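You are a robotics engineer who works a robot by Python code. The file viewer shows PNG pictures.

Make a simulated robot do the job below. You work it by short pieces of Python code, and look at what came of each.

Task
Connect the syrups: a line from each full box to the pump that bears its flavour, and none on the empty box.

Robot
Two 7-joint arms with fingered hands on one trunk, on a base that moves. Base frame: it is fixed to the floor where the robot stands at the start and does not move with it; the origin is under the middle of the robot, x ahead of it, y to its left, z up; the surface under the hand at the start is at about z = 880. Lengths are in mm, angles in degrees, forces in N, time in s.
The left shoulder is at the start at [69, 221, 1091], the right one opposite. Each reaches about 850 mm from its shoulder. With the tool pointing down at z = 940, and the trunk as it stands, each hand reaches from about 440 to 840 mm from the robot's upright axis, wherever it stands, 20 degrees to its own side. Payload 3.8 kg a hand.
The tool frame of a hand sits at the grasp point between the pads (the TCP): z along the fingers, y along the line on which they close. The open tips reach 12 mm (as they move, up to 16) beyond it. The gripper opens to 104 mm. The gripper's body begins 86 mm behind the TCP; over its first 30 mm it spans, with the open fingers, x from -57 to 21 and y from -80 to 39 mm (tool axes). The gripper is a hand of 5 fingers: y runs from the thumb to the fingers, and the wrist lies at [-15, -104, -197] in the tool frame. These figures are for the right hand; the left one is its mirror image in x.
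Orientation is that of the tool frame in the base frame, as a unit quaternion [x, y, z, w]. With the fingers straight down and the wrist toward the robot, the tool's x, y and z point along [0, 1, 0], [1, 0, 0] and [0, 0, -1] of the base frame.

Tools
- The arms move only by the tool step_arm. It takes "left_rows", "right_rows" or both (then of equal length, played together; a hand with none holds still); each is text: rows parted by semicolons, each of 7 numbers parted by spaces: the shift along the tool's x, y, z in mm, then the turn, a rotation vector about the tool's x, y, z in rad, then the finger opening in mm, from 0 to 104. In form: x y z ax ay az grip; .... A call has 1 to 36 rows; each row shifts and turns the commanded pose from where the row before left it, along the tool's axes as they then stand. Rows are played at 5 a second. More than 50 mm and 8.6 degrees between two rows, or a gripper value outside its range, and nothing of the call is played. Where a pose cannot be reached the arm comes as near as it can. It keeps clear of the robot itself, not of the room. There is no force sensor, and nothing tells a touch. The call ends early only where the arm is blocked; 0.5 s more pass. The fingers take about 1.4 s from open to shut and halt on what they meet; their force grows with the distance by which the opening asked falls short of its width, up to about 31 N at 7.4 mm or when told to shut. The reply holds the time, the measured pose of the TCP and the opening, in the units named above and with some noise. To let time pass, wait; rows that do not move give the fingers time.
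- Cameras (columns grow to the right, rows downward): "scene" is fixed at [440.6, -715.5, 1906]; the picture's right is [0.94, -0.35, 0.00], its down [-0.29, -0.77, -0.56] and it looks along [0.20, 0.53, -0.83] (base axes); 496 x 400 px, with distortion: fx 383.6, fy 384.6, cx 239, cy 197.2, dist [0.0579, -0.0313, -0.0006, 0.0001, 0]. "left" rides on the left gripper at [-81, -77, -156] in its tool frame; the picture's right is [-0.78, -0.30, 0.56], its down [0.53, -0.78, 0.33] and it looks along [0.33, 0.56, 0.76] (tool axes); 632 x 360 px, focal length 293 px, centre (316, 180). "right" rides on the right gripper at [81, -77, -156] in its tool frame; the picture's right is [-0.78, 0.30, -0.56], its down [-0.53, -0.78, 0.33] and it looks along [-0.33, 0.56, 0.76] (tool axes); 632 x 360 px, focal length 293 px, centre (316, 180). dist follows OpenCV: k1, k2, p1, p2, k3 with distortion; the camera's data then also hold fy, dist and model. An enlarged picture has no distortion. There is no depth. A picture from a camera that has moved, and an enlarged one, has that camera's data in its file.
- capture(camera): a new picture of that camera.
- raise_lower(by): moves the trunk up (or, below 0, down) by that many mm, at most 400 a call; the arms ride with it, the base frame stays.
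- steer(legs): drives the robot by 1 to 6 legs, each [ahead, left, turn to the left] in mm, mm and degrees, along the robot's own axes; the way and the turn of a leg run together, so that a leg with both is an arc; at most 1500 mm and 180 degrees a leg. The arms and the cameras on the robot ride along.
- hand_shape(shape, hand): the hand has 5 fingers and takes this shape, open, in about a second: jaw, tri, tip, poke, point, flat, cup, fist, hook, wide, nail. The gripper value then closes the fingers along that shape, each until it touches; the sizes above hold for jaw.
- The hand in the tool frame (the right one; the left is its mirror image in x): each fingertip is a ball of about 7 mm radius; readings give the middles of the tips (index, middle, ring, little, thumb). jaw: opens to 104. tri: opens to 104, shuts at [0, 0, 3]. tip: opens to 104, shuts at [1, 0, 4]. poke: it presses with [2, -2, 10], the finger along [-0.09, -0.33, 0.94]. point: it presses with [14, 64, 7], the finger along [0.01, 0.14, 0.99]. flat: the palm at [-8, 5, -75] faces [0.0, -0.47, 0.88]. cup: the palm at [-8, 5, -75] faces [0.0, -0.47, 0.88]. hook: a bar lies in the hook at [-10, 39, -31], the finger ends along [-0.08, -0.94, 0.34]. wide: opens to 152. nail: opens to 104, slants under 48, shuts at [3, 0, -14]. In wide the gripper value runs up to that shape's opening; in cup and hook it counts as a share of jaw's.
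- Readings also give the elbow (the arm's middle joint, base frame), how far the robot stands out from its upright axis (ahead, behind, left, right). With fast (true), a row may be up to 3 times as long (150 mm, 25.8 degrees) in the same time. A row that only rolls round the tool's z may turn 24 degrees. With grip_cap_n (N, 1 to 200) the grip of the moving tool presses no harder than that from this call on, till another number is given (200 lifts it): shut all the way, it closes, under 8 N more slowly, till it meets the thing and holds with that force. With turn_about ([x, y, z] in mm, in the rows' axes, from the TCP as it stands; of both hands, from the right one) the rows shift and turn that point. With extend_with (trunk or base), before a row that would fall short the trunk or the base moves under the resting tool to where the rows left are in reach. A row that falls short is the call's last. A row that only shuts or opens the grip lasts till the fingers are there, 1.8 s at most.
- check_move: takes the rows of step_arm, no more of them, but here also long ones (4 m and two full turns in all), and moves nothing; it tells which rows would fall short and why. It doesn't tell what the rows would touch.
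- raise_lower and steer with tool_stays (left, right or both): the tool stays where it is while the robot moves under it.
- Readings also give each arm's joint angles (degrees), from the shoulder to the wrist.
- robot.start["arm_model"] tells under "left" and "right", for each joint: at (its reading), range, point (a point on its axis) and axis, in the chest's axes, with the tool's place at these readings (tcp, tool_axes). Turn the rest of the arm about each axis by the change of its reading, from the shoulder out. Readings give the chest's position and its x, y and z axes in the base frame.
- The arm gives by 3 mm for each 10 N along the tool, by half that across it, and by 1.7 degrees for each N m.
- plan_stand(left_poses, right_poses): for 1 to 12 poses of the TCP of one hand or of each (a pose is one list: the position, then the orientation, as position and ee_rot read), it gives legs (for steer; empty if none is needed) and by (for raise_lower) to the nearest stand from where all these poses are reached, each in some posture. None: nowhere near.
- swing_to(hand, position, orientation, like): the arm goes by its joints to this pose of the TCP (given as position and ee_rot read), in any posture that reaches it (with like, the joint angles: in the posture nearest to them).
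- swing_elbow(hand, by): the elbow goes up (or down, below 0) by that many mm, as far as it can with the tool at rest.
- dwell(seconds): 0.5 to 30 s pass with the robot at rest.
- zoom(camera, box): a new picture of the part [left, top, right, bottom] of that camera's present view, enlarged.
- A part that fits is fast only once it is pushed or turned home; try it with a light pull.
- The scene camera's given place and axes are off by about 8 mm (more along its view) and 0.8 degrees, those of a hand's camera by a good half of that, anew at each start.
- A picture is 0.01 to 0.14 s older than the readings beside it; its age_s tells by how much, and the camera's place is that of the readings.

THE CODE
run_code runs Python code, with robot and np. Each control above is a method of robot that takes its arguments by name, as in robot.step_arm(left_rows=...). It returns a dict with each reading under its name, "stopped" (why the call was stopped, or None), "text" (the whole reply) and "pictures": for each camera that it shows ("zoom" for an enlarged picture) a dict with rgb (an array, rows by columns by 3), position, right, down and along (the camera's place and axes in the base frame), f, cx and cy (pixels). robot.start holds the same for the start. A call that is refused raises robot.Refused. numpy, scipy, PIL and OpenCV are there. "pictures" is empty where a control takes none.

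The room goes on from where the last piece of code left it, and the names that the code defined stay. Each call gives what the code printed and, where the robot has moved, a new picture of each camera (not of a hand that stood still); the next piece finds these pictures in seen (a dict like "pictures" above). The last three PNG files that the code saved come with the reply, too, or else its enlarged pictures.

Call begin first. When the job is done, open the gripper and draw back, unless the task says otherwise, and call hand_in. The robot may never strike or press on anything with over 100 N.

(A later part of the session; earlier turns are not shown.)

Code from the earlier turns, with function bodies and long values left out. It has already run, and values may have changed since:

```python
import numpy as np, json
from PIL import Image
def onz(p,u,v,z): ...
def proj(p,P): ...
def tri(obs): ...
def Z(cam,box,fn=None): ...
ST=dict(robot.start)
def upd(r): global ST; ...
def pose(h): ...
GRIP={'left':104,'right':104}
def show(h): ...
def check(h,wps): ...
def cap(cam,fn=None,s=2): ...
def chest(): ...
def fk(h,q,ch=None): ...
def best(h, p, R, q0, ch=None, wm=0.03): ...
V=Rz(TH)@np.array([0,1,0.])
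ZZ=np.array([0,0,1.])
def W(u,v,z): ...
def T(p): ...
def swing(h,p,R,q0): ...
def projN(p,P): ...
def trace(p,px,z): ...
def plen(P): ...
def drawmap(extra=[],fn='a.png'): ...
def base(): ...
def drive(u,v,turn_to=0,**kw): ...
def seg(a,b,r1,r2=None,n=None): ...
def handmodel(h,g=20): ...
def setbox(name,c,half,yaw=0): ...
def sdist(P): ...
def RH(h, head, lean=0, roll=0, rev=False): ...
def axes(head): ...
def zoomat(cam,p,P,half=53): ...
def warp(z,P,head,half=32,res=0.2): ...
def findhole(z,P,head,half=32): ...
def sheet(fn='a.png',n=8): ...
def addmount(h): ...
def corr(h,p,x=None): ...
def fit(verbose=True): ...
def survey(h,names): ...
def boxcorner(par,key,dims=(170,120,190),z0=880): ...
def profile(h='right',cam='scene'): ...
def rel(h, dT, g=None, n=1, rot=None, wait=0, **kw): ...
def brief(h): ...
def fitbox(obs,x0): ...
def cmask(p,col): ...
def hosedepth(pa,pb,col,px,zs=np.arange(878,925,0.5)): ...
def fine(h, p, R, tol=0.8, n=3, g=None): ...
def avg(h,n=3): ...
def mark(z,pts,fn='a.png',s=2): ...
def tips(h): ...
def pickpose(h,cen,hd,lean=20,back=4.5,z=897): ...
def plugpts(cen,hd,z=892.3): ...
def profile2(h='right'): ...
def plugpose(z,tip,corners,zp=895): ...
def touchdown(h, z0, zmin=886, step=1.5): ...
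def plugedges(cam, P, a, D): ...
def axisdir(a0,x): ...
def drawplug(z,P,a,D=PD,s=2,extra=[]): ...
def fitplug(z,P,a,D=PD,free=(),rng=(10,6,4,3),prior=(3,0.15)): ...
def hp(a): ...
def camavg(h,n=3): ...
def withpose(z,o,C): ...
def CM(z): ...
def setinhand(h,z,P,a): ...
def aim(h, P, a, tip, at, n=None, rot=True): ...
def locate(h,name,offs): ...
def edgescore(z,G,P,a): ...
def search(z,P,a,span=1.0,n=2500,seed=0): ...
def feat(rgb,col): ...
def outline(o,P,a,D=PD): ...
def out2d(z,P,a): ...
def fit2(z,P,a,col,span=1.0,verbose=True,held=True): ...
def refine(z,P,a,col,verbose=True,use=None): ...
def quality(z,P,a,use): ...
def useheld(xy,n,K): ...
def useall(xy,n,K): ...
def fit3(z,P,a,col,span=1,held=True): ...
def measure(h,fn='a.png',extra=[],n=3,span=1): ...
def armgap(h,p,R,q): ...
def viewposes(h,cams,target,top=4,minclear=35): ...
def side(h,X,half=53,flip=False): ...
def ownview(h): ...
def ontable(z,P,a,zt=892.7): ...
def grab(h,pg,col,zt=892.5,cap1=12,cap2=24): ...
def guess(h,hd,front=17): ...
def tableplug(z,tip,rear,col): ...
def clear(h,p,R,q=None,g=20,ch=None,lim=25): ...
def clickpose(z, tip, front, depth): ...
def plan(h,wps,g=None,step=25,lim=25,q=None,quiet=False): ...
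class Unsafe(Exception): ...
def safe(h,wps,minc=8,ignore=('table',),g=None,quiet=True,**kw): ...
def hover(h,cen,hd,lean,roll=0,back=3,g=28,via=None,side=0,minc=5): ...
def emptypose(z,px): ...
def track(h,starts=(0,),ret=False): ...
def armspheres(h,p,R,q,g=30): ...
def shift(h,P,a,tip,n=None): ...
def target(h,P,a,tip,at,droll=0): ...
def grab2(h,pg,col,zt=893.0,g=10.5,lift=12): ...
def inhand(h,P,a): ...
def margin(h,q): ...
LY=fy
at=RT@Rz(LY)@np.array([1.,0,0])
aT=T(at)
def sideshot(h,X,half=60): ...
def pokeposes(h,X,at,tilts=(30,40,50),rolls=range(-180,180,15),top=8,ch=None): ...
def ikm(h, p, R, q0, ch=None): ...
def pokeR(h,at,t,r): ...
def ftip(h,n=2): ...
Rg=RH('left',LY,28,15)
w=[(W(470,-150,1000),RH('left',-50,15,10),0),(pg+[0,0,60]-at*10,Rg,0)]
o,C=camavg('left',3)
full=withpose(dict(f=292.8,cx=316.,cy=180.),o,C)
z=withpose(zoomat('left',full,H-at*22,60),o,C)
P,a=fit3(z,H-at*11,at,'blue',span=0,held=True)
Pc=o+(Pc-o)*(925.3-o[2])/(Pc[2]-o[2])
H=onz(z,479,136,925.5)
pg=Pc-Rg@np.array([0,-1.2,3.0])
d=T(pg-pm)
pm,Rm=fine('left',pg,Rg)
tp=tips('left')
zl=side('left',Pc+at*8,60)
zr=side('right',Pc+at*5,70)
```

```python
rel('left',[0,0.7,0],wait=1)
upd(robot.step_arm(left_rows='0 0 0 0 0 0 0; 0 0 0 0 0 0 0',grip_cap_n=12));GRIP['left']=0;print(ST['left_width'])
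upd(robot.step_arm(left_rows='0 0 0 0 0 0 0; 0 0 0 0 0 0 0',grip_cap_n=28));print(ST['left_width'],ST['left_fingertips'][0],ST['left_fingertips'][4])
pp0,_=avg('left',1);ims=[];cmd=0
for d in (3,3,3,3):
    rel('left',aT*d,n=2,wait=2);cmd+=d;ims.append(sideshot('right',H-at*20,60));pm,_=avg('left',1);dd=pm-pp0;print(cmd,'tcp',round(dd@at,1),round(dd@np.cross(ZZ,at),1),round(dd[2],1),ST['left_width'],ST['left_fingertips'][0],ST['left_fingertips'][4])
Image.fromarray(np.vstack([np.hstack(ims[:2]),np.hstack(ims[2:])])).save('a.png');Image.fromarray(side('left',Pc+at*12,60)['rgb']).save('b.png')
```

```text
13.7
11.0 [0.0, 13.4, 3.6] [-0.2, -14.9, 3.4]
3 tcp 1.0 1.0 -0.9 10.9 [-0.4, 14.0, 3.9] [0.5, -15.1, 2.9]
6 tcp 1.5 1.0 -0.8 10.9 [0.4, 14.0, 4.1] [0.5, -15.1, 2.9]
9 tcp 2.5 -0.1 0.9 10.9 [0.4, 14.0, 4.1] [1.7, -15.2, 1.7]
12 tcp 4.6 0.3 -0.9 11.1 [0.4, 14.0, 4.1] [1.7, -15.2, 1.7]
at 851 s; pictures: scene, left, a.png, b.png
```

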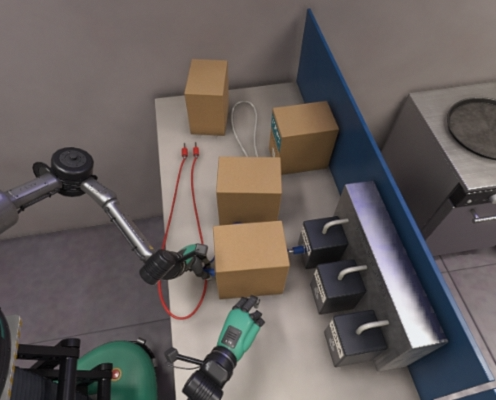

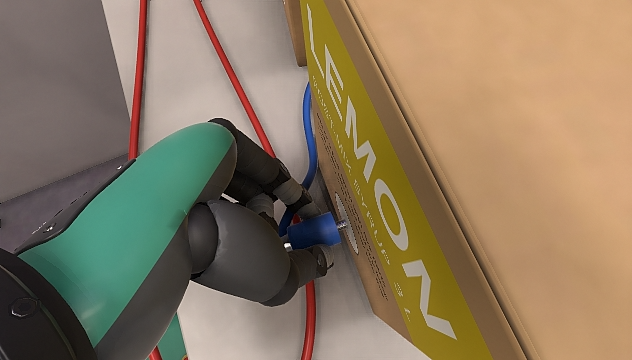

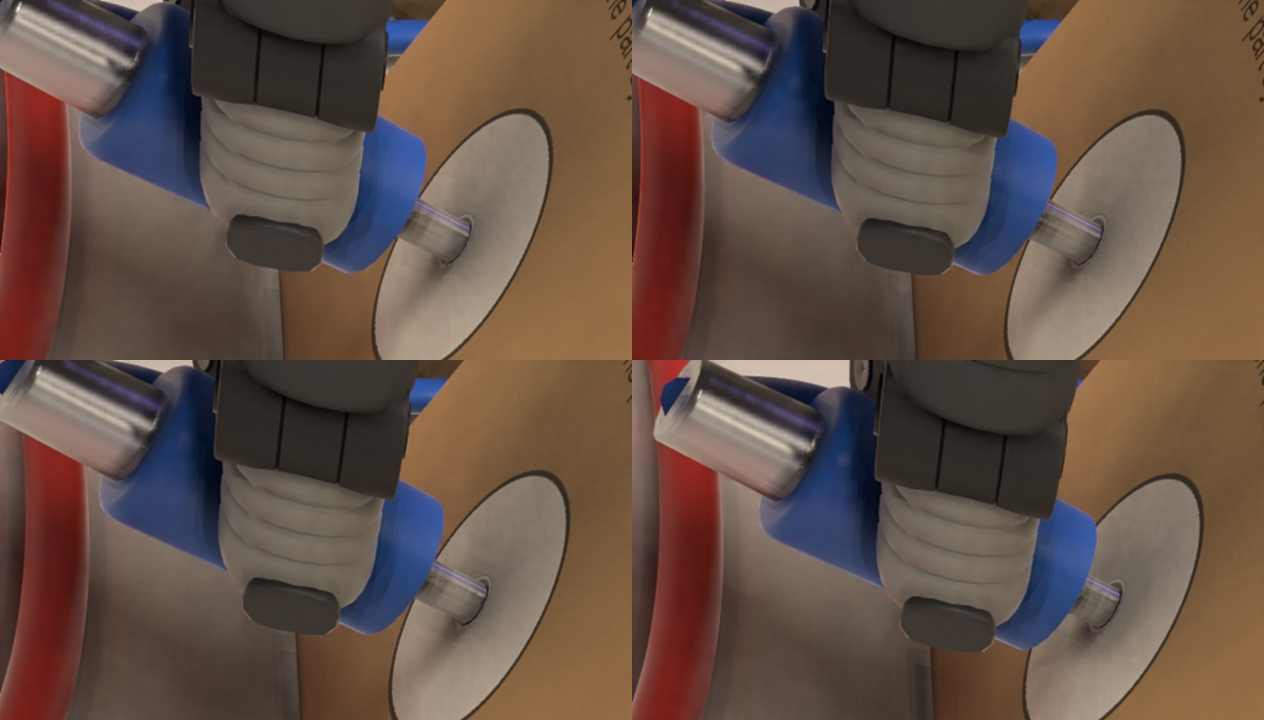

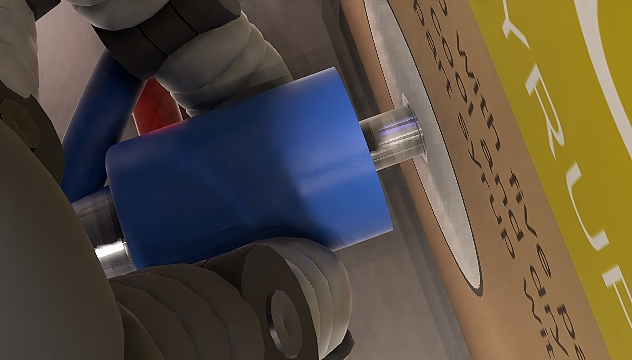

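```python
c=corr('right',cap('right'));u=proj(c,H-at*15);BX=[u[0]-60,u[1]-34,u[0]+60,u[1]+34]
ims=[Z('right',BX)['rgb']]
for d in (3,3,2.5):
    rel('left',aT*d,n=2,wait=2);cmd+=d;ims.append(Z('right',BX)['rgb']);pm,_=avg('left',1);dd=pm-pp0;print(cmd,'tcp',round(dd@at,1),round(dd@np.cross(ZZ,at),1),round(dd[2],1),ST['left_width'],ST['left_fingertips'][0],ST['left_fingertips'][4])
Image.fromarray(np.vstack([np.hstack(ims[:2]),np.hstack(ims[2:])])).save('a.png');Image.fromarray(side('left',Pc+at*16,60)['rgb']).save('b.png')
```

```text
15 tcp 8.4 0.3 0.5 11.1 [0.4, 14.0, 4.1] [2.4, -14.7, 2.7]
18 tcp 12.5 -0.1 0.0 11.1 [0.4, 14.0, 4.1] [2.4, -14.7, 2.7]
20.5 tcp 13.7 0.6 1.1 11.1 [0.4, 14.0, 4.1] [1.8, -15.5, 1.6]
at 855 s; pictures: scene, left, a.png, b.png
```

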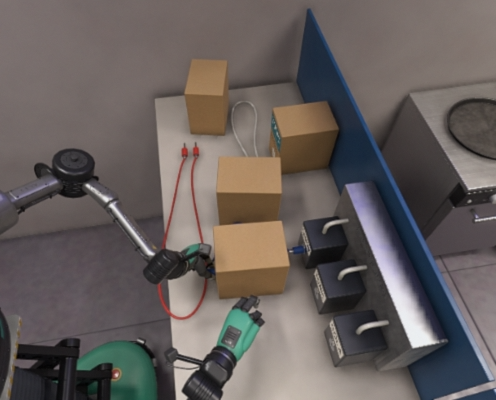

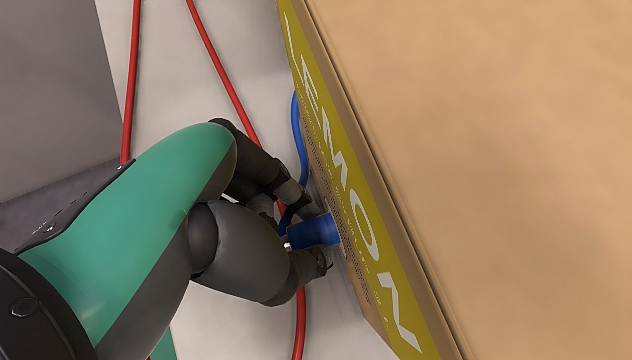

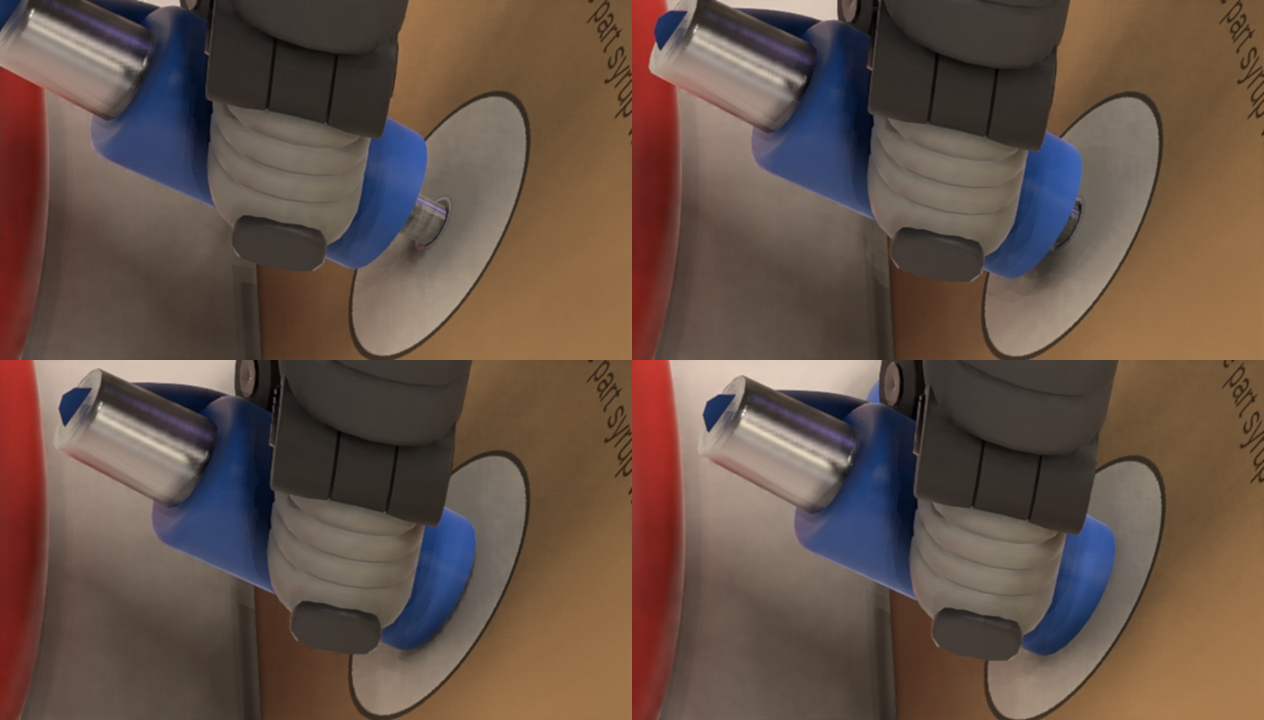

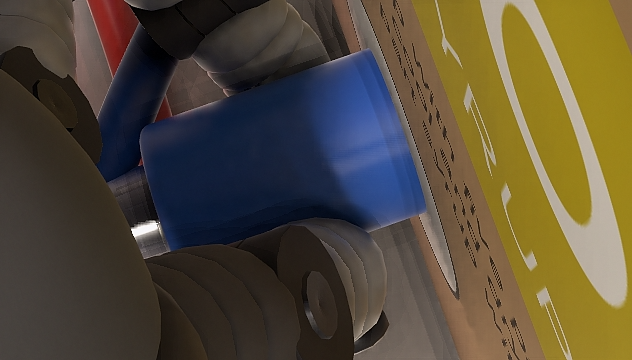

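```python
rel('left',aT*1.0,n=1,wait=2);ims=[Z('right',BX)['rgb']]
rel('left',aT*-7,n=3,wait=2)
upd(robot.step_arm(left_rows='0 0 0 0 0 0 20; 0 0 0 0 0 0 20',grip_cap_n=200));GRIP['left']=20
rel('left',[0,0,0],g=29,wait=2)
rel('left',[-3,0,30],n=5);rel('left',[-15,0,30],n=3,wait=2)
ims.append(Z('right',BX)['rgb'])
Image.fromarray(np.vstack(ims)).resize((948,1080)).save('a.png');Image.fromarray(side('left',H-at*12,45)['rgb']).save('b.png')
```

```text
at 862 s; pictures: scene, left, a.png, b.png
```

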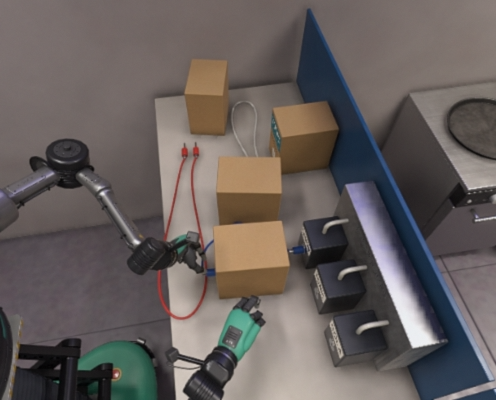

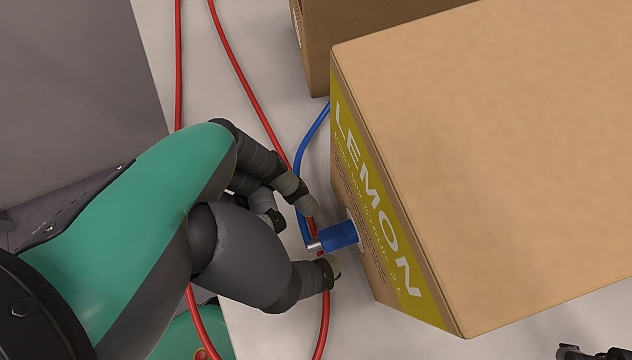

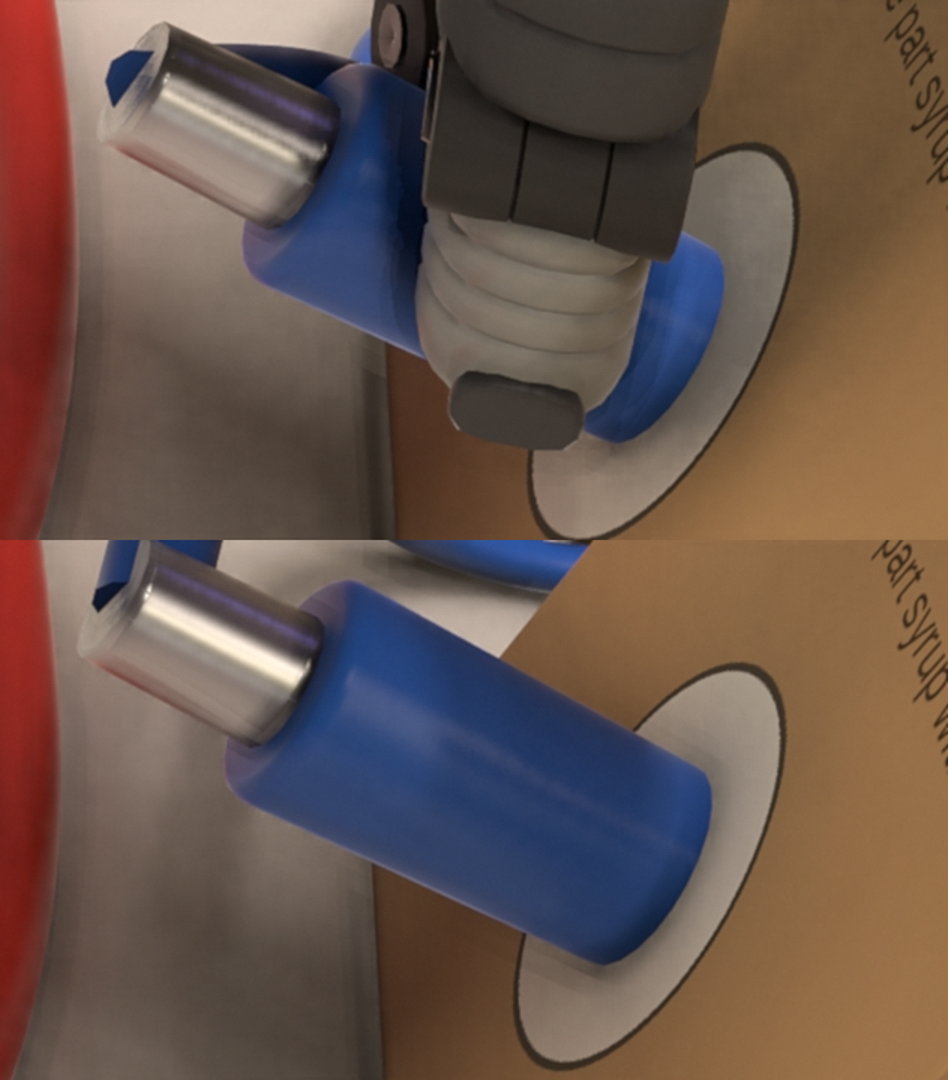

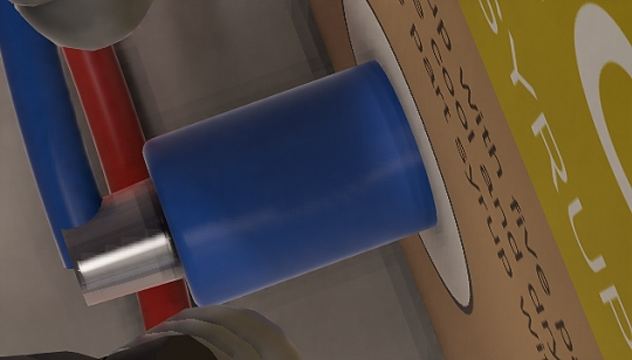

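```python
setbox('lemon',(662.5,-197,977),(87,61,95),-5.1)
safe('left',[(W(500,-160,1120),RH('left',-40,15,10),27),(W(560,-80,1230),RH('left',-90,0,0),27)],g=27)
safe('right',[(pose('right')[0]+[0,0,120]-50*V,None),(W(560,-560,1240),RH('right',110,0,0))],g=45)
show('left');show('right');print(ST['stands out'],ST['chest position'],ST['trunk travel left (down, up)'])
drive(110,-60)
print(T(pose('left')[0]),T(pose('right')[0]))
Z('scene',[165,45,345,195],'a.png');
```

```text
near: {'lemon': (20, ('hand', [-9.0, 20.0, 4.0]), [536.0, -183.0, 1014.0])} armgap 132
 near: {} armgap 275
err [2.8 0.1 3.1] 0.6
right p [ 446.8 -655.7 1243.1] x [-0.15, 0.99, 0.0] y [0.99, 0.15, 0.0] z [0.0, 0.0, -1.0] w 45.7 elb [157.9, -819.5, 1202.2] q [75.4, 36.3, -33.8, 101.5, 61.5, -103.9, 23.6] t 868.7
left p [ 533.8 -183.9 1228.8] x [0.19, 0.98, -0.0] y [0.98, -0.19, 0.0] z [0.0, -0.0, -1.0] w 27.0 elb [224.5, 47.8, 1267.9] q [91.9, 68.1, -59.8, 103.7, 75.6, -88.0, 32.9] t 868.7
right p [ 446.8 -655.7 1243.1] x [-0.15, 0.99, 0.0] y [0.99, 0.15, 0.0] z [0.0, 0.0, -1.0] w 45.7 elb [157.9, -819.5, 1202.2] q [75.4, 36.3, -33.8, 101.5, 61.5, -103.9, 23.6] t 868.7
[581.0, 346.0, 555.0, 460.0] [-41.4, -392.1, 1253.5] [-326.0, 130.0]
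base (array([109.5, -65.9]), -0.40000000000000036) None [581.0, 370.0, 557.0, 459.0]
[ 619.2  252.  1227.8] [ 622.1 -226.8 1242. ]
at 871 s; pictures: scene, right, left, a.png
```

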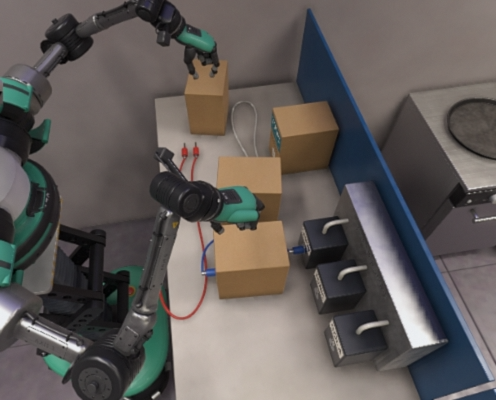

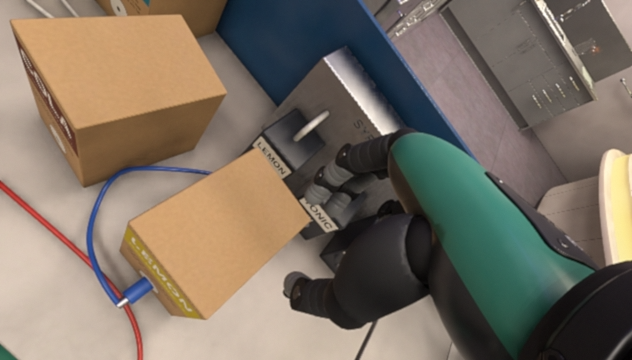

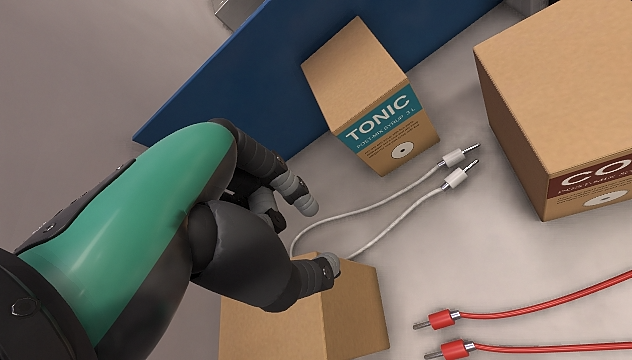

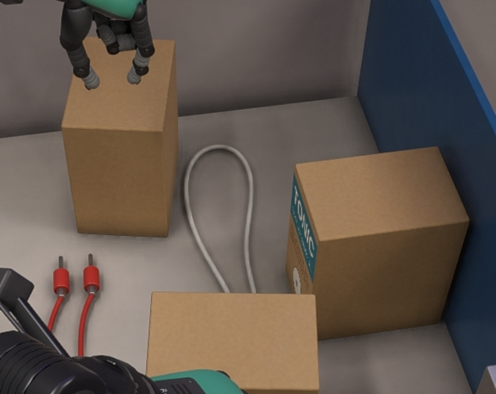

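```python
z1=Z('left',[400,125,520,205]);z2=Z('left',[400,295,520,360])
Image.fromarray(z1['rgb']).save('b.png');Image.fromarray(z2['rgb']).save('c.png')
w=[(W(740,300,1200),RH('left',-20,0,10),27)]
try: safe('left',w,quiet=False)
except Unsafe as e: print(e)
show('left');pl=corr('left',cap('left','a.png'))
```

```text
wp [ 740.  300. 1200.] q [ 101.   31.  -72.   45.   51. -106.   74.] e 0.0 elb [ 396.  284. 1301.]
 near: {} armgap 296
left p [ 780.7  153.1 1202. ] x [-0.86, 0.51, 0.0] y [0.51, 0.85, -0.17] z [-0.09, -0.15, -0.99] w 27.0 elb [437.0, 202.7, 1302.2] q [98.9, 31.4, -68.8, 46.3, 48.3, -106.4, 74.5] t 874.5
at 874 s; pictures: scene, left, b.png, c.png, a.png
```

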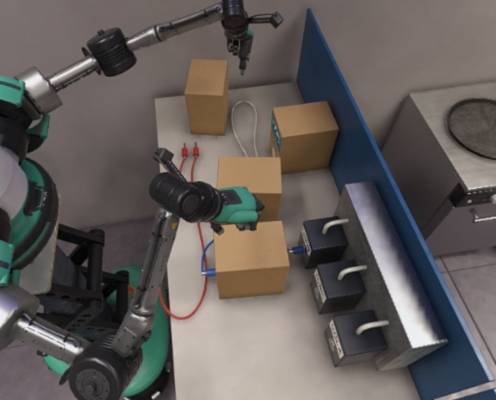

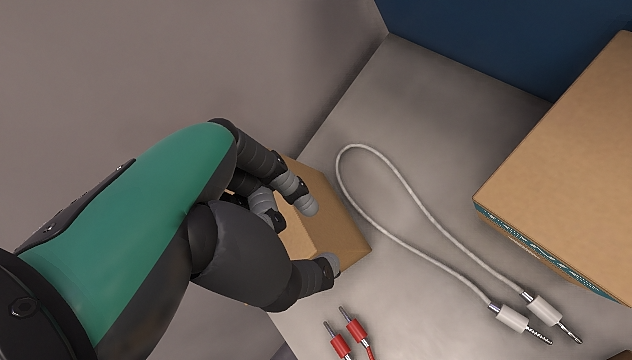

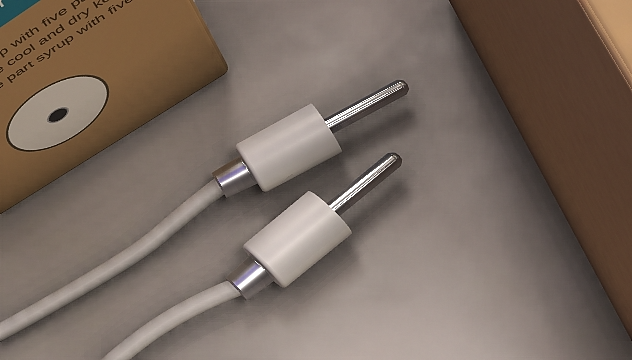

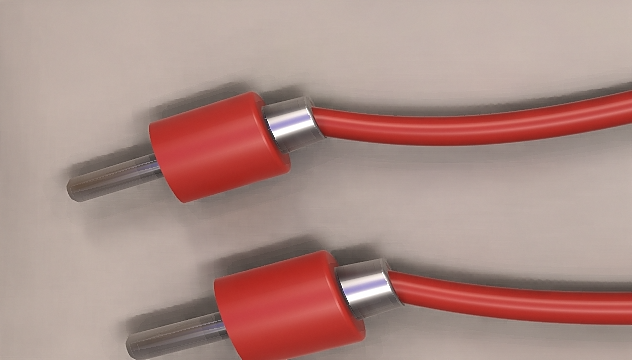

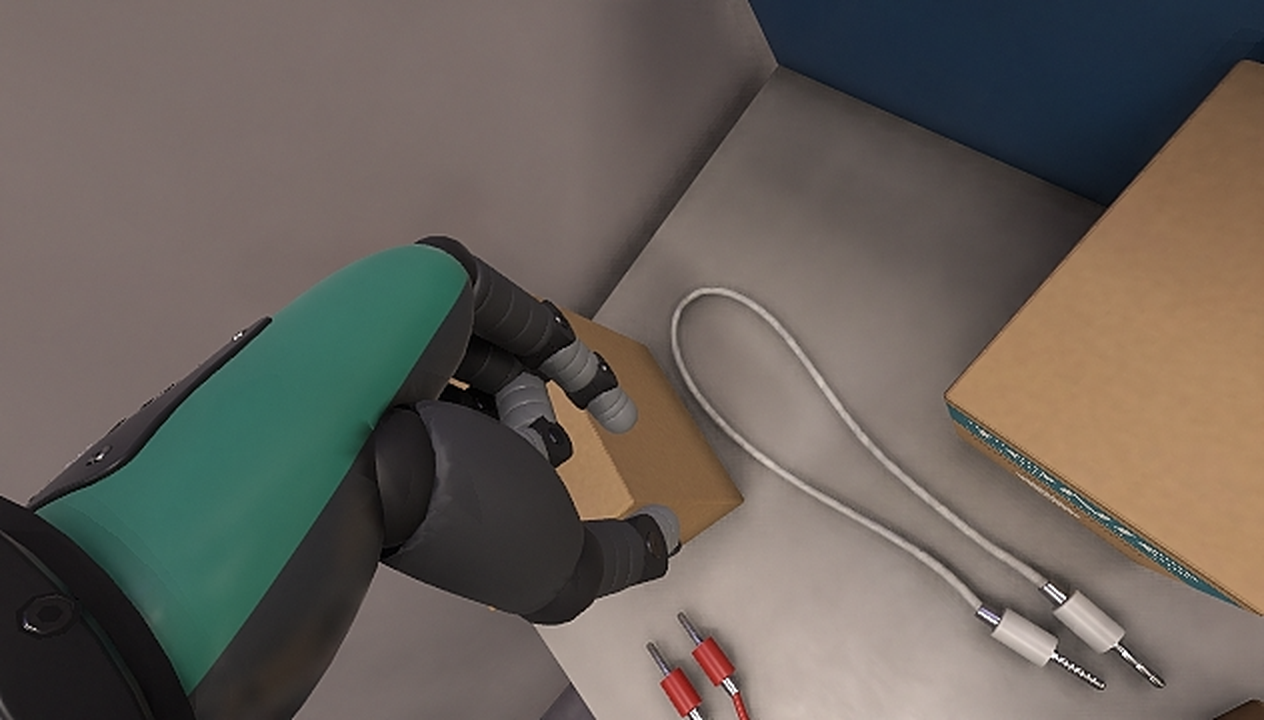

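```python
px=[(1045,586),(990,546),(920,492),(870,446),(830,394),(795,345),(770,315),(745,298),(715,291),(690,298),(675,325),(680,365),(705,405),(750,450),(820,495),(900,542),(950,577),(982,610)]
WP=np.array([T(onz(pl,u/2-0.25,v/2-0.25,886)) for u,v in px]);print(WP[:,:2].round().tolist());print('len',np.linalg.norm(np.diff(WP,axis=0),axis=1).sum())
print('empty bottom corners',T(onz(pl,372,250,883)),T(onz(pl,322,171.5,883)),'top',T(onz(pl,317,255,1070)))
print('tonic top corner',T(onz(pl,473,198,1070)))
```

```text
[[775.0, 164.0], [773.0, 200.0], [772.0, 253.0], [776.0, 299.0], [789.0, 347.0], [803.0, 395.0], [811.0, 430.0], [810.0, 459.0], [799.0, 487.0], [780.0, 504.0], [752.0, 499.0], [726.0, 469.0], [714.0, 425.0], [711.0, 368.0], [722.0, 303.0], [735.0, 241.0], [740.0, 204.0], [737.0, 178.0]]
len 719.084919432459
empty bottom corners [676.1 345.3 883. ] [718.7 515.5 883. ] top [ 674.1  341.3 1070. ]
tonic top corner [ 822.   259.4 1070. ]
at 874 s; pictures: none, as the robot has not moved
```

```python
from scipy.interpolate import splprep,splev
a_=np.array([676.1,345.3]);b_=np.array([718.7,515.5]);d_=(b_-a_)/np.linalg.norm(b_-a_);n_=np.array([-d_[1],d_[0]]);ec=(a_+b_)/2+n_*61.2;ey=np.degrees(np.arctan2(d_[1],d_[0]))-90;print(ec,ey)
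setbox('empty',(ec[0],ec[1],977),(62,88,95),ey)
tck,uu=splprep(WP[:,:2].T,s=5);c0,C0=chest();print(T(c0))
for s in(0.38,0.42,0.45,0.48,0.50,0.52):
    c=np.array(splev(s,tck));t=np.array(splev(s,tck,der=1));hd=np.degrees(np.arctan2(-t[1],-t[0]))
    for lean in(0,-10,-20,-30):
        R=RH('left',hd,lean,3);p=W(c[0],c[1],893);o=[]
        for du,dv,dz in[(15,0,-100),(15,80,-100)]:
            ch=(c0+W(du,dv,dz),C0);q,e=ikm('left',p,R,ST['left_joint angles'],ch);o.append((round(e),margin('left',q)))
        cl={k:v[0] for k,v in clear('left',p,R,q,g=22,ch=ch,lim=30).items() if k!='table'}
        print(s,c.round(),round(hd),lean,o,cl)
```

```text
[638.  445.3] -14.052084158568789
[  91.3  -63.2 1261.6]
0.38 [811. 432.] -96 0 [(17, (9, 4)), (0, (27, 4))] {'empty': -21}
0.38 [811. 432.] -96 -10 [(5, (9, 4)), (0, (39, 4))] {'empty': -19}
0.38 [811. 432.] -96 -20 [(0, (28, 4)), (0, (47, 4))] {'empty': -19}
0.38 [811. 432.] -96 -30 [(0, (39, 4)), (0, (52, 4))] {'empty': -20}
0.42 [810. 461.] -79 0 [(16, (9, 4)), (0, (30, 4))] {'empty': -23}
0.42 [810. 461.] -79 -10 [(9, (9, 4)), (0, (35, 4))] {'empty': -15}
0.42 [810. 461.] -79 -20 [(4, (9, 4)), (0, (37, 4))] {'empty': -9}
0.42 [810. 461.] -79 -30 [(1, (11, 4)), (0, (37, 4))] {'empty': -18}
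0.45 [803. 482.] -63 0 [(13, (9, 4)), (0, (34, 4))] {'empty': -24}
0.45 [803. 482.] -63 -10 [(13, (9, 4)), (0, (30, 4))] {'empty': -10}
0.45 [803. 482.] -63 -20 [(15, (9, 4)), (0, (21, 4))] {'empty': -7}
0.45 [803. 482.] -63 -30 [(19, (9, 4)), (4, (9, 4))] {'tonic': 28, 'empty': -15}
0.48 [789. 499.] -35 0 [(12, (9, 4)), (0, (32, 4))] {'empty': -15}
0.48 [789. 499.] -35 -10 [(24, (9, 4)), (5, (9, 4))] {'empty': -1}
0.48 [789. 499.] -35 -20 [(37, (9, 4)), (20, (9, 4))] {'empty': -6}
0.48 [789. 499.] -35 -30 [(50, (9, 4)), (35, (9, 4))] {'empty': -13}
0.5 [777. 504.] -9 0 [(22, (9, 4)), (3, (9, 4))] {'empty': 0}
0.5 [777. 504.] -9 -10 [(42, (9, 4)), (24, (9, 4))] {'empty': -1}
0.5 [777. 504.] -9 -20 [(61, (8, 4)), (45, (9, 4))] {'empty': -3}
0.5 [777. 504.] -9 -30 [(80, (8, 4)), (65, (8, 4))] {'empty': -6}
0.52 [762. 503.] 12 0 [(33, (9, 4)), (16, (9, 4))] {'empty': -18}
0.52 [762. 503.] 12 -10 [(56, (8, 4)), (38, (9, 4))] {'empty': -4}
0.52 [762. 503.] 12 -20 [(78, (8, 4)), (61, (8, 4))] {'empty': 2}
0.52 [762. 503.] 12 -30 [(100, (8, 4)), (84, (8, 4))] {'empty': 1}
at 874 s; pictures: none, as the robot has not moved
```

```python
for s in(0.13,0.16,0.19,0.22,0.25,0.28):
    c=np.array(splev(s,tck));t=np.array(splev(s,tck,der=1));hd=np.degrees(np.arctan2(-t[1],-t[0]))
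    for dh,lean in[(0,0),(0,-10),(0,-20),(0,-30),(15,-15),(15,-25)]:
        R=RH('left',hd+dh,lean,2);p=W(c[0],c[1],893);o=[]
        ch=(c0+W(15,0,-100),C0);q,e=ikm('left',p,R,ST['left_joint angles'],ch);o.append((round(e),margin('left',q)))
        cl={k:v[0] for k,v in clear('left',p,R,q,g=22,ch=ch,lim=40).items() if k!='table'}
        print(s,c.round(),round(hd),dh,lean,o,cl)
```

```text
0.13 [772. 257.] -92 0 0 [(0, (57, 6))] {'tonic': 0, 'empty': 23}
0.13 [772. 257.] -92 0 -10 [(0, (54, 6))] {'cola': 39, 'tonic': 0}
0.13 [772. 257.] -92 0 -20 [(0, (50, 6))] {'cola': 16, 'tonic': 0}
0.13 [772. 257.] -92 0 -30 [(0, (46, 6))] {'cola': -3, 'tonic': 0}
0.13 [772. 257.] -92 15 -15 [(0, (44, 6))] {'cola': 16, 'tonic': -2}
0.13 [772. 257.] -92 15 -25 [(0, (39, 6))] {'cola': -3, 'tonic': -3}
0.16 [774. 279.] -95 0 0 [(0, (57, 6))] {'tonic': 2, 'empty': -1}
0.16 [774. 279.] -95 0 -10 [(0, (57, 6))] {'tonic': 0, 'empty': 30}
0.16 [774. 279.] -95 0 -20 [(0, (54, 6))] {'tonic': 0}
0.16 [774. 279.] -95 0 -30 [(0, (51, 6))] {'cola': 21, 'tonic': 0}
0.16 [774. 279.] -95 15 -15 [(0, (48, 6))] {'cola': 39, 'tonic': 1}
0.16 [774. 279.] -95 15 -25 [(0, (43, 6))] {'cola': 18, 'tonic': -1}
0.19 [777. 300.] -100 0 0 [(0, (57, 6))] {'tonic': 17, 'empty': -22}
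0.19 [777. 300.] -100 0 -10 [(0, (59, 6))] {'tonic': 13, 'empty': 3}
0.19 [777. 300.] -100 0 -20 [(0, (58, 6))] {'tonic': 9, 'empty': 33}
0.19 [777. 300.] -100 0 -30 [(0, (56, 6))] {'tonic': 6}
0.19 [777. 300.] -100 15 -15 [(0, (52, 6))] {'tonic': 9}
0.19 [777. 300.] -100 15 -25 [(0, (48, 6))] {'tonic': 1}
0.22 [781. 321.] -104 0 0 [(0, (50, 4))] {'tonic': 35, 'empty': -25}
0.22 [781. 321.] -104 0 -10 [(0, (59, 4))] {'tonic': 27, 'empty': -19}
0.22 [781. 321.] -104 0 -20 [(0, (61, 6))] {'tonic': 19, 'empty': 5}
0.22 [781. 321.] -104 0 -30 [(0, (61, 6))] {'tonic': 14, 'empty': 35}
0.22 [781. 321.] -104 15 -15 [(0, (55, 6))] {'tonic': 23, 'empty': 16}
0.22 [781. 321.] -104 15 -25 [(0, (52, 6))] {'tonic': 11}
0.25 [787. 342.] -107 0 0 [(0, (41, 4))] {'empty': -24}
0.25 [787. 342.] -107 0 -10 [(0, (53, 4))] {'empty': -25}
0.25 [787. 342.] -107 0 -20 [(0, (61, 4))] {'tonic': 33, 'empty': -18}
0.25 [787. 342.] -107 0 -30 [(0, (62, 3))] {'tonic': 25, 'empty': 8}
0.25 [787. 342.] -107 15 -15 [(0, (58, 6))] {'empty': -5}
0.25 [787. 342.] -107 15 -25 [(0, (56, 6))] {'tonic': 27, 'empty': 22}
0.28 [793. 363.] -108 0 0 [(0, (28, 4))] {'empty': -24}
0.28 [793. 363.] -108 0 -10 [(0, (45, 4))] {'empty': -25}
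0.28 [793. 363.] -108 0 -20 [(0, (55, 4))] {'empty': -31}
0.28 [793. 363.] -108 0 -30 [(0, (63, 4))] {'empty': -14}
0.28 [793. 363.] -108 15 -15 [(0, (53, 4))] {'empty': -19}
0.28 [793. 363.] -108 15 -25 [(0, (57, 4))] {'empty': 1}
at 874 s; pictures: none, as the robot has not moved
```

```python
safe('right',[(W(560,-400,1300),RH('right',110,0,0))],g=45)
drive(125,-66)
r=upd(robot.raise_lower(by=-90));print(r['stopped'],T(pose('left')[0]),T(pose('right')[0]))
Rg=RH('left',-93,-25,2);pg=W(787,342,893)
w=[(W(780,330,1130),RH('left',-60,-10,5),22),(pg+[0,0,200],Rg,22),(pg+[0,0,40],Rg,22)]
safe('left',w,quiet=False,g=22,step=20,astep=5)
o,C=camavg('left',2);pl=withpose(cap('left'),o,C);tp=tips('left')
z=withpose(zoomat('left',pl,pg-7*ZZ,90),o,C);mark(z,[(W(*splev(s,tck),886),(255,0,0)) for s in np.arange(0.15,0.35,0.02)]+[(tp[i]-40*ZZ,(255,255,0)) for i in(0,4)]);
```

```text
near: {} armgap 342
base (array([124.1, -60.7]), -0.29999999999999893) None [667.0, 357.0, 428.0, 547.0]
None [ 751.9  298.2 1113.1] [ 576.4 -400.7 1208.2]
 wp [ 780.  330. 1130.] q [ 97.  34. -51.  52.  36. -98.  28.] e 0.0 elb [ 422.  300. 1187.]
 wp [ 787.  342. 1093.] q [ 87.  45. -53.  69.  43. -84.   1.] e 0.0 elb [ 391.  345. 1150.]
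 wp [787. 342. 933.] q [ 71.  48. -57.  72.  38. -69.  11.] e 0.0 elb [ 367.  356. 1090.]
 near: {} armgap 342
at 886 s; pictures: scene, right, left, a.png
```

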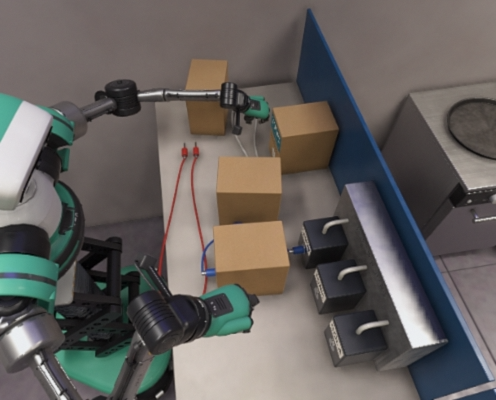

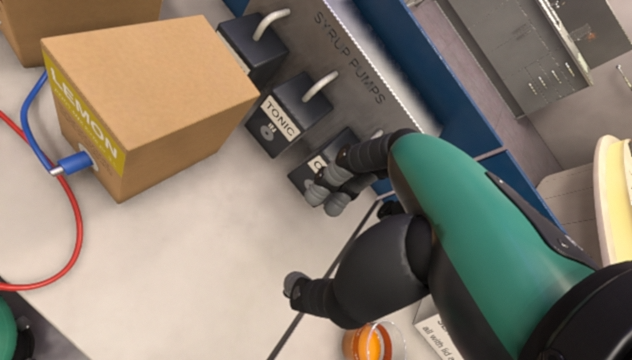

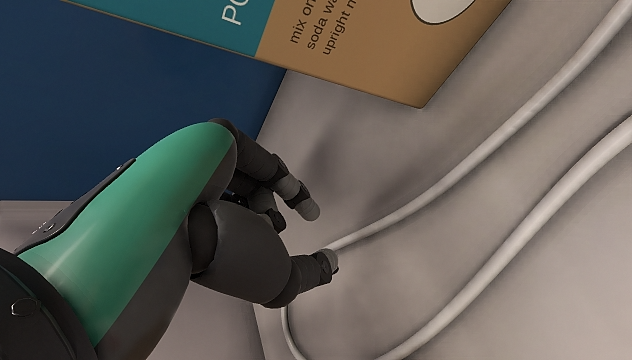

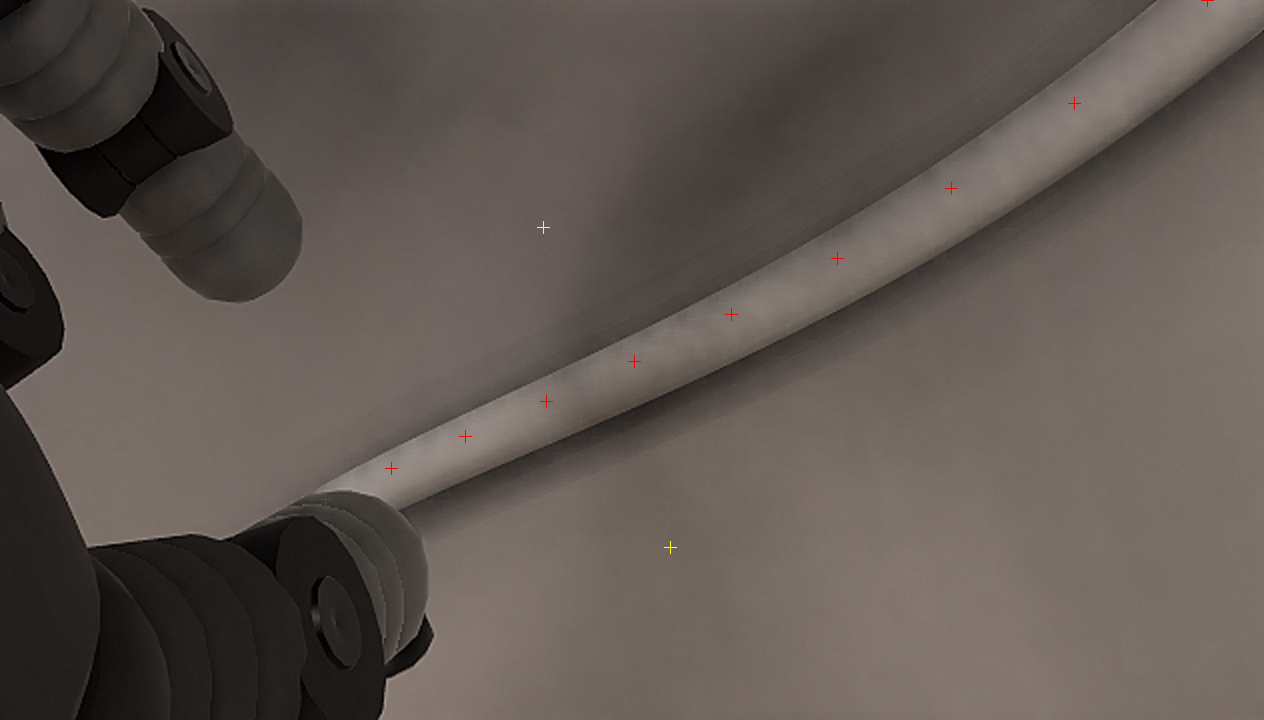

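```python
pm,_=avg('left',2);d=T(pg-pm);rel('left',[d[0],d[1],900-pm[2]],n=5,wait=2);pm,_=avg('left',2)
rel('left',[0,0,891.5-pm[2]],n=3,wait=1);pm,_=avg('left',2);print('touch',T(pm))
upd(robot.step_arm(left_rows='0 0 0 0 0 0 0; 0 0 0 0 0 0 0',grip_cap_n=18));GRIP['left']=0;print('w',ST['left_width'],ST['left_fingertips'][0],ST['left_fingertips'][4])
rel('left',[0,0,20],n=4,wait=1);print('w',ST['left_width'])
rel('left',[-10,-20,90],n=8,wait=1);print('w',ST['left_width'])
Z('scene',[165,25,345,175],'a.png');
```

```text
touch [787.7 343.  893.7]
w 0.0 [-0.8, 6.1, 4.9] [0.1, -6.8, 2.8]
w 0.0
w 0.0
at 897 s; pictures: scene, left, a.png
```

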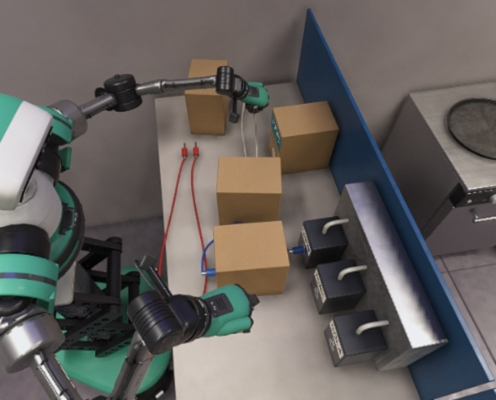

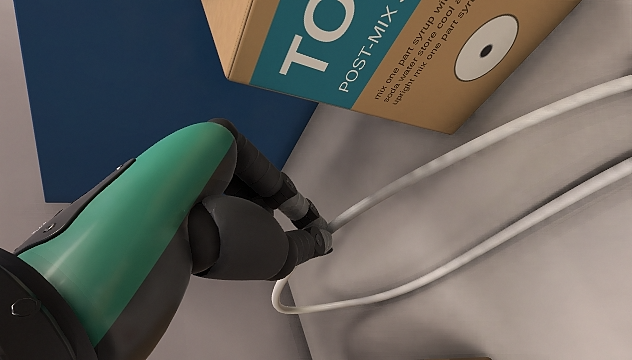

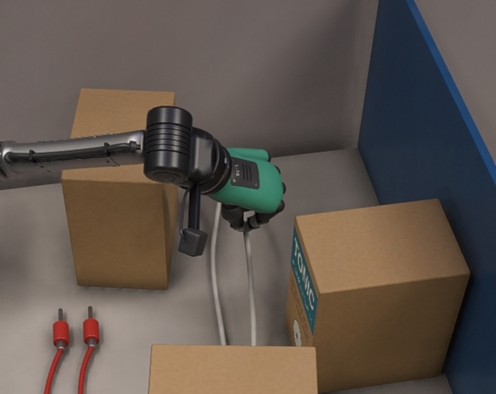

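```python
rel('left',[-10,-10,120],n=9,wait=1);print('w',ST['left_width'],T(pose('left')[0]))
z1=Z('scene',[165,5,345,155])
rel('left',[-10,0,110],n=9,wait=2);print('w',ST['left_width'],T(pose('left')[0]));show('left')
z2=Z('scene',[165,5,345,155]);Image.fromarray(np.hstack([z1['rgb'],z2['rgb']])).save('a.png')
```

```text
w 0.0 [ 770.3  311.2 1122.3]
w 0.0 [ 759.8  311.7 1234.1]
left p [ 805.   162.4 1234.1] x [0.23, 0.88, 0.42] y [0.97, -0.24, -0.04] z [0.07, 0.41, -0.91] w 0.0 elb [465.5, 234.7, 1214.6] q [103.6, 38.3, -51.6, 64.2, 43.3, -98.9, -3.0] t 901.4
at 901 s; pictures: scene, left, a.png
```

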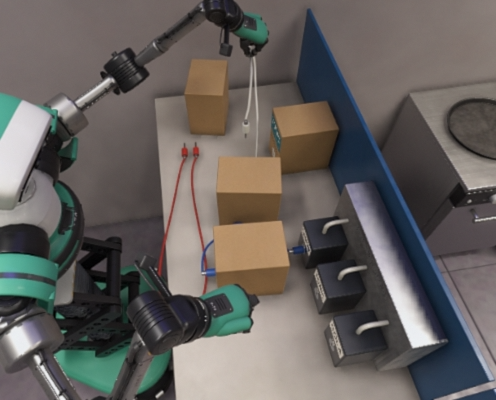

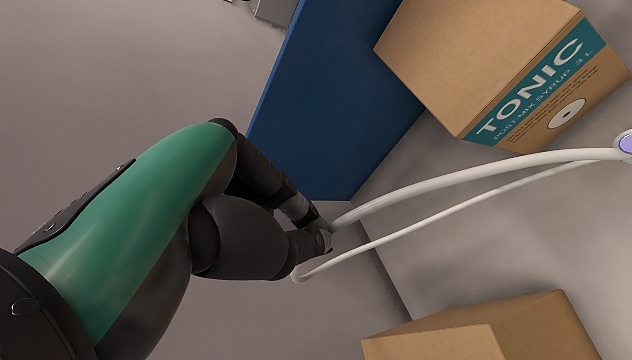

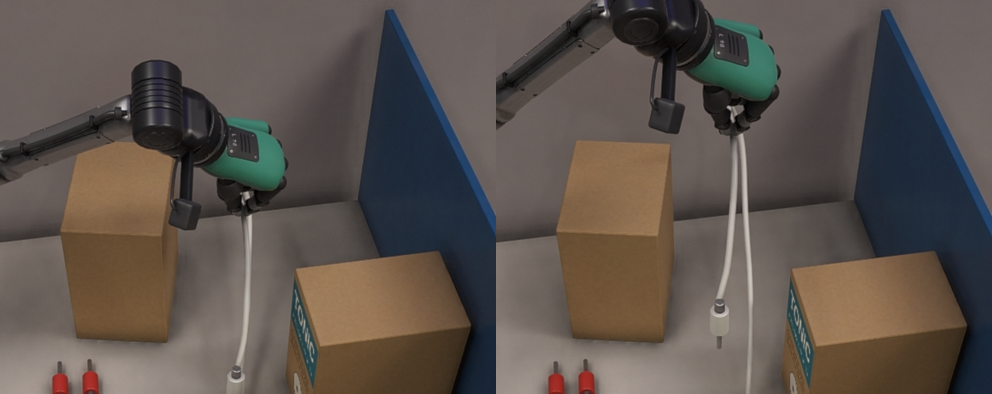

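```python
r=upd(robot.raise_lower(by=130));print(r['stopped'],T(pose('left')[0]),T(pose('right')[0]),ST['trunk travel left (down, up)'])
upd(robot.dwell(seconds=1))
zs=Z('scene',[150,0,350,200],'a.png');
```

```text
None [ 758.6  312.3 1362. ] [ 576.3 -400.  1336.1] [-374.0, 82.0]
at 907 s; pictures: scene, right, left, a.png
```

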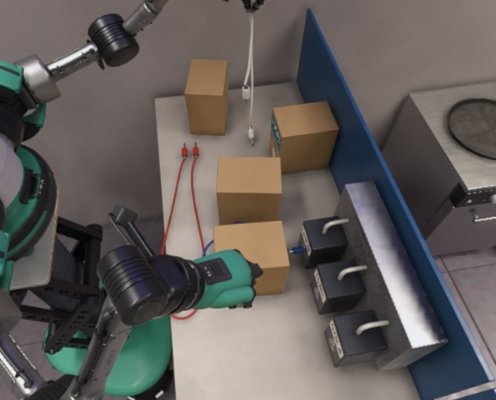

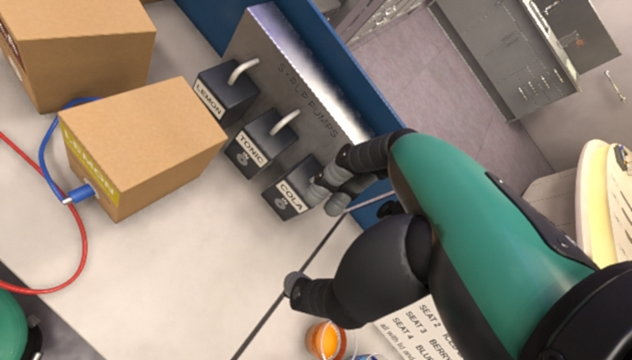

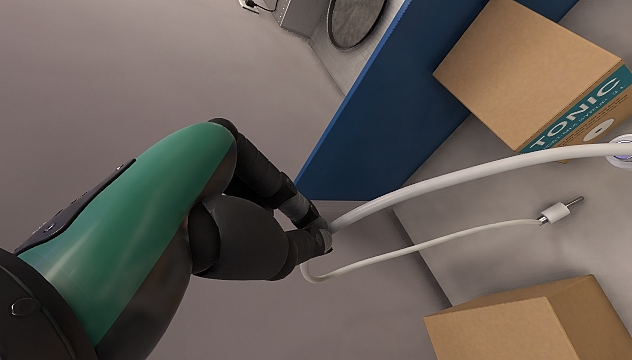

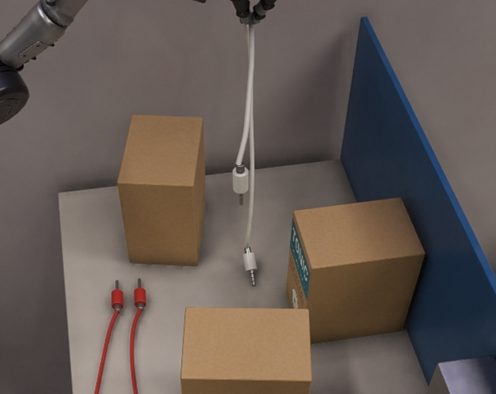

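```python
pl=corr('left',cap('left'))
X,e=tri([(zs,253,284),(pl,582,198)]);print('tip2',T(X),e)
X,e=tri([(zs,248,247),(pl,539,221)]);print('ferrule2',T(X),e)
X,e=tri([(zs,240,165),(pl,612,151)]);print('ferrule1',T(X),e)
```

```text
tip2 [769.9 279.3 881. ] [0.5, 0.5]
ferrule2 [770.5 337.7 914.4] [1.1, 1.1]
ferrule1 [ 726.9  192.  1222. ] [1.1, 1.1]
at 910 s; pictures: none, as the robot has not moved
```

```python
w=[(W(740,280,1480),RH('left',-90,-10,2),0)]
safe('left',w,quiet=False,step=15,astep=3);print(ST['left_width'])
safe('right',[(W(540,-480,1330),RH('right',30,0,0),45)],quiet=False)
cap('right','b.png');zs=Z('scene',[150,0,350,200],'a.png');
```

```text
wp [ 740.  280. 1480.] q [124.  13. -32.  11.  25. -93. -13.] e 8.9 elb [ 373.  205. 1477.]
 near: {} armgap 342
Traceback (most recent call last):
  File "code178", line 3, in <module>
    safe('left',w,quiet=False,step=15,astep=3);print(ST['left_width'])
    ~~~~^^^^^^^^^^^^^^^^^^^^^^^^^^^^^^^^^^^^^^
  File "code104", line 19, in safe
    if bad or gap<10 or 'every row' not in tx: raise Unsafe(str(bad)+' gap %d '%gap+tx)
                                               ^^^^^^^^^^^^^^^^^^^^^^^^^^^^^^^^^^^^^^^^
Unsafe: {} gap 342 left hand would fall short: row 2 (row 2: the arm is stretched; short by 23.0 mm and 3.0 degrees; the last pose is in reach with the trunk moved by 50.0 mm; with extend_with the robot looks for a place from which the rows are in reach)
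left fingertips at the last pose, as now bent (base frame): [[784.0, 133.0, 1477.0], [779.0, 133.0, 1541.0], [780.0, 148.0, 1550.0], [782.0, 159.0, 1556.0], [773.0, 136.0, 1477.0]]
at 912 s; pictures: scene
```

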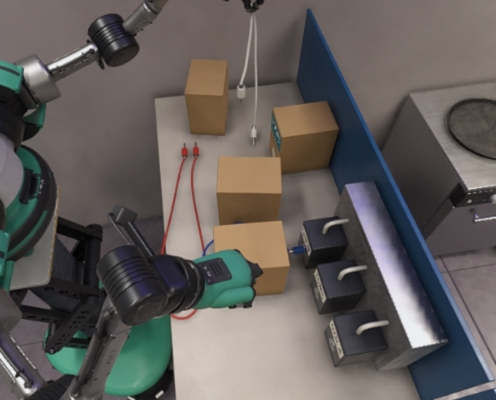

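```python
r=upd(robot.raise_lower(by=60));print(r['stopped'],T(pose('left')[0]),ST['trunk travel left (down, up)'])
w=[(W(690,240,1480),RH('left',-90,-10,2),0)]
safe('left',w,quiet=False,step=10,astep=2);print(ST['left_width'])
try: safe('right',[(W(540,-480,1330),RH('right',30,0,0),45)],quiet=False)
except Unsafe as e: print(e)
cap('right','b.png');zs=Z('scene',[150,0,350,200],'a.png');
```

```text
None [ 758.1  312.4 1422. ] [-434.0, 22.0]
 wp [ 690.  240. 1480.] q [  95.   25.  -27.   64.   30. -115.    2.] e 0.0 elb [ 406.  267. 1413.]
 near: {} armgap 342
0.0
 wp [ 540. -480. 1330.] q [  94.   76.  -66.  112.   61. -115.   81.] e 0.0 elb [ 228. -560. 1383.]
 near: {} armgap 342
at 920 s; pictures: scene, right, left, b.png, a.png
```

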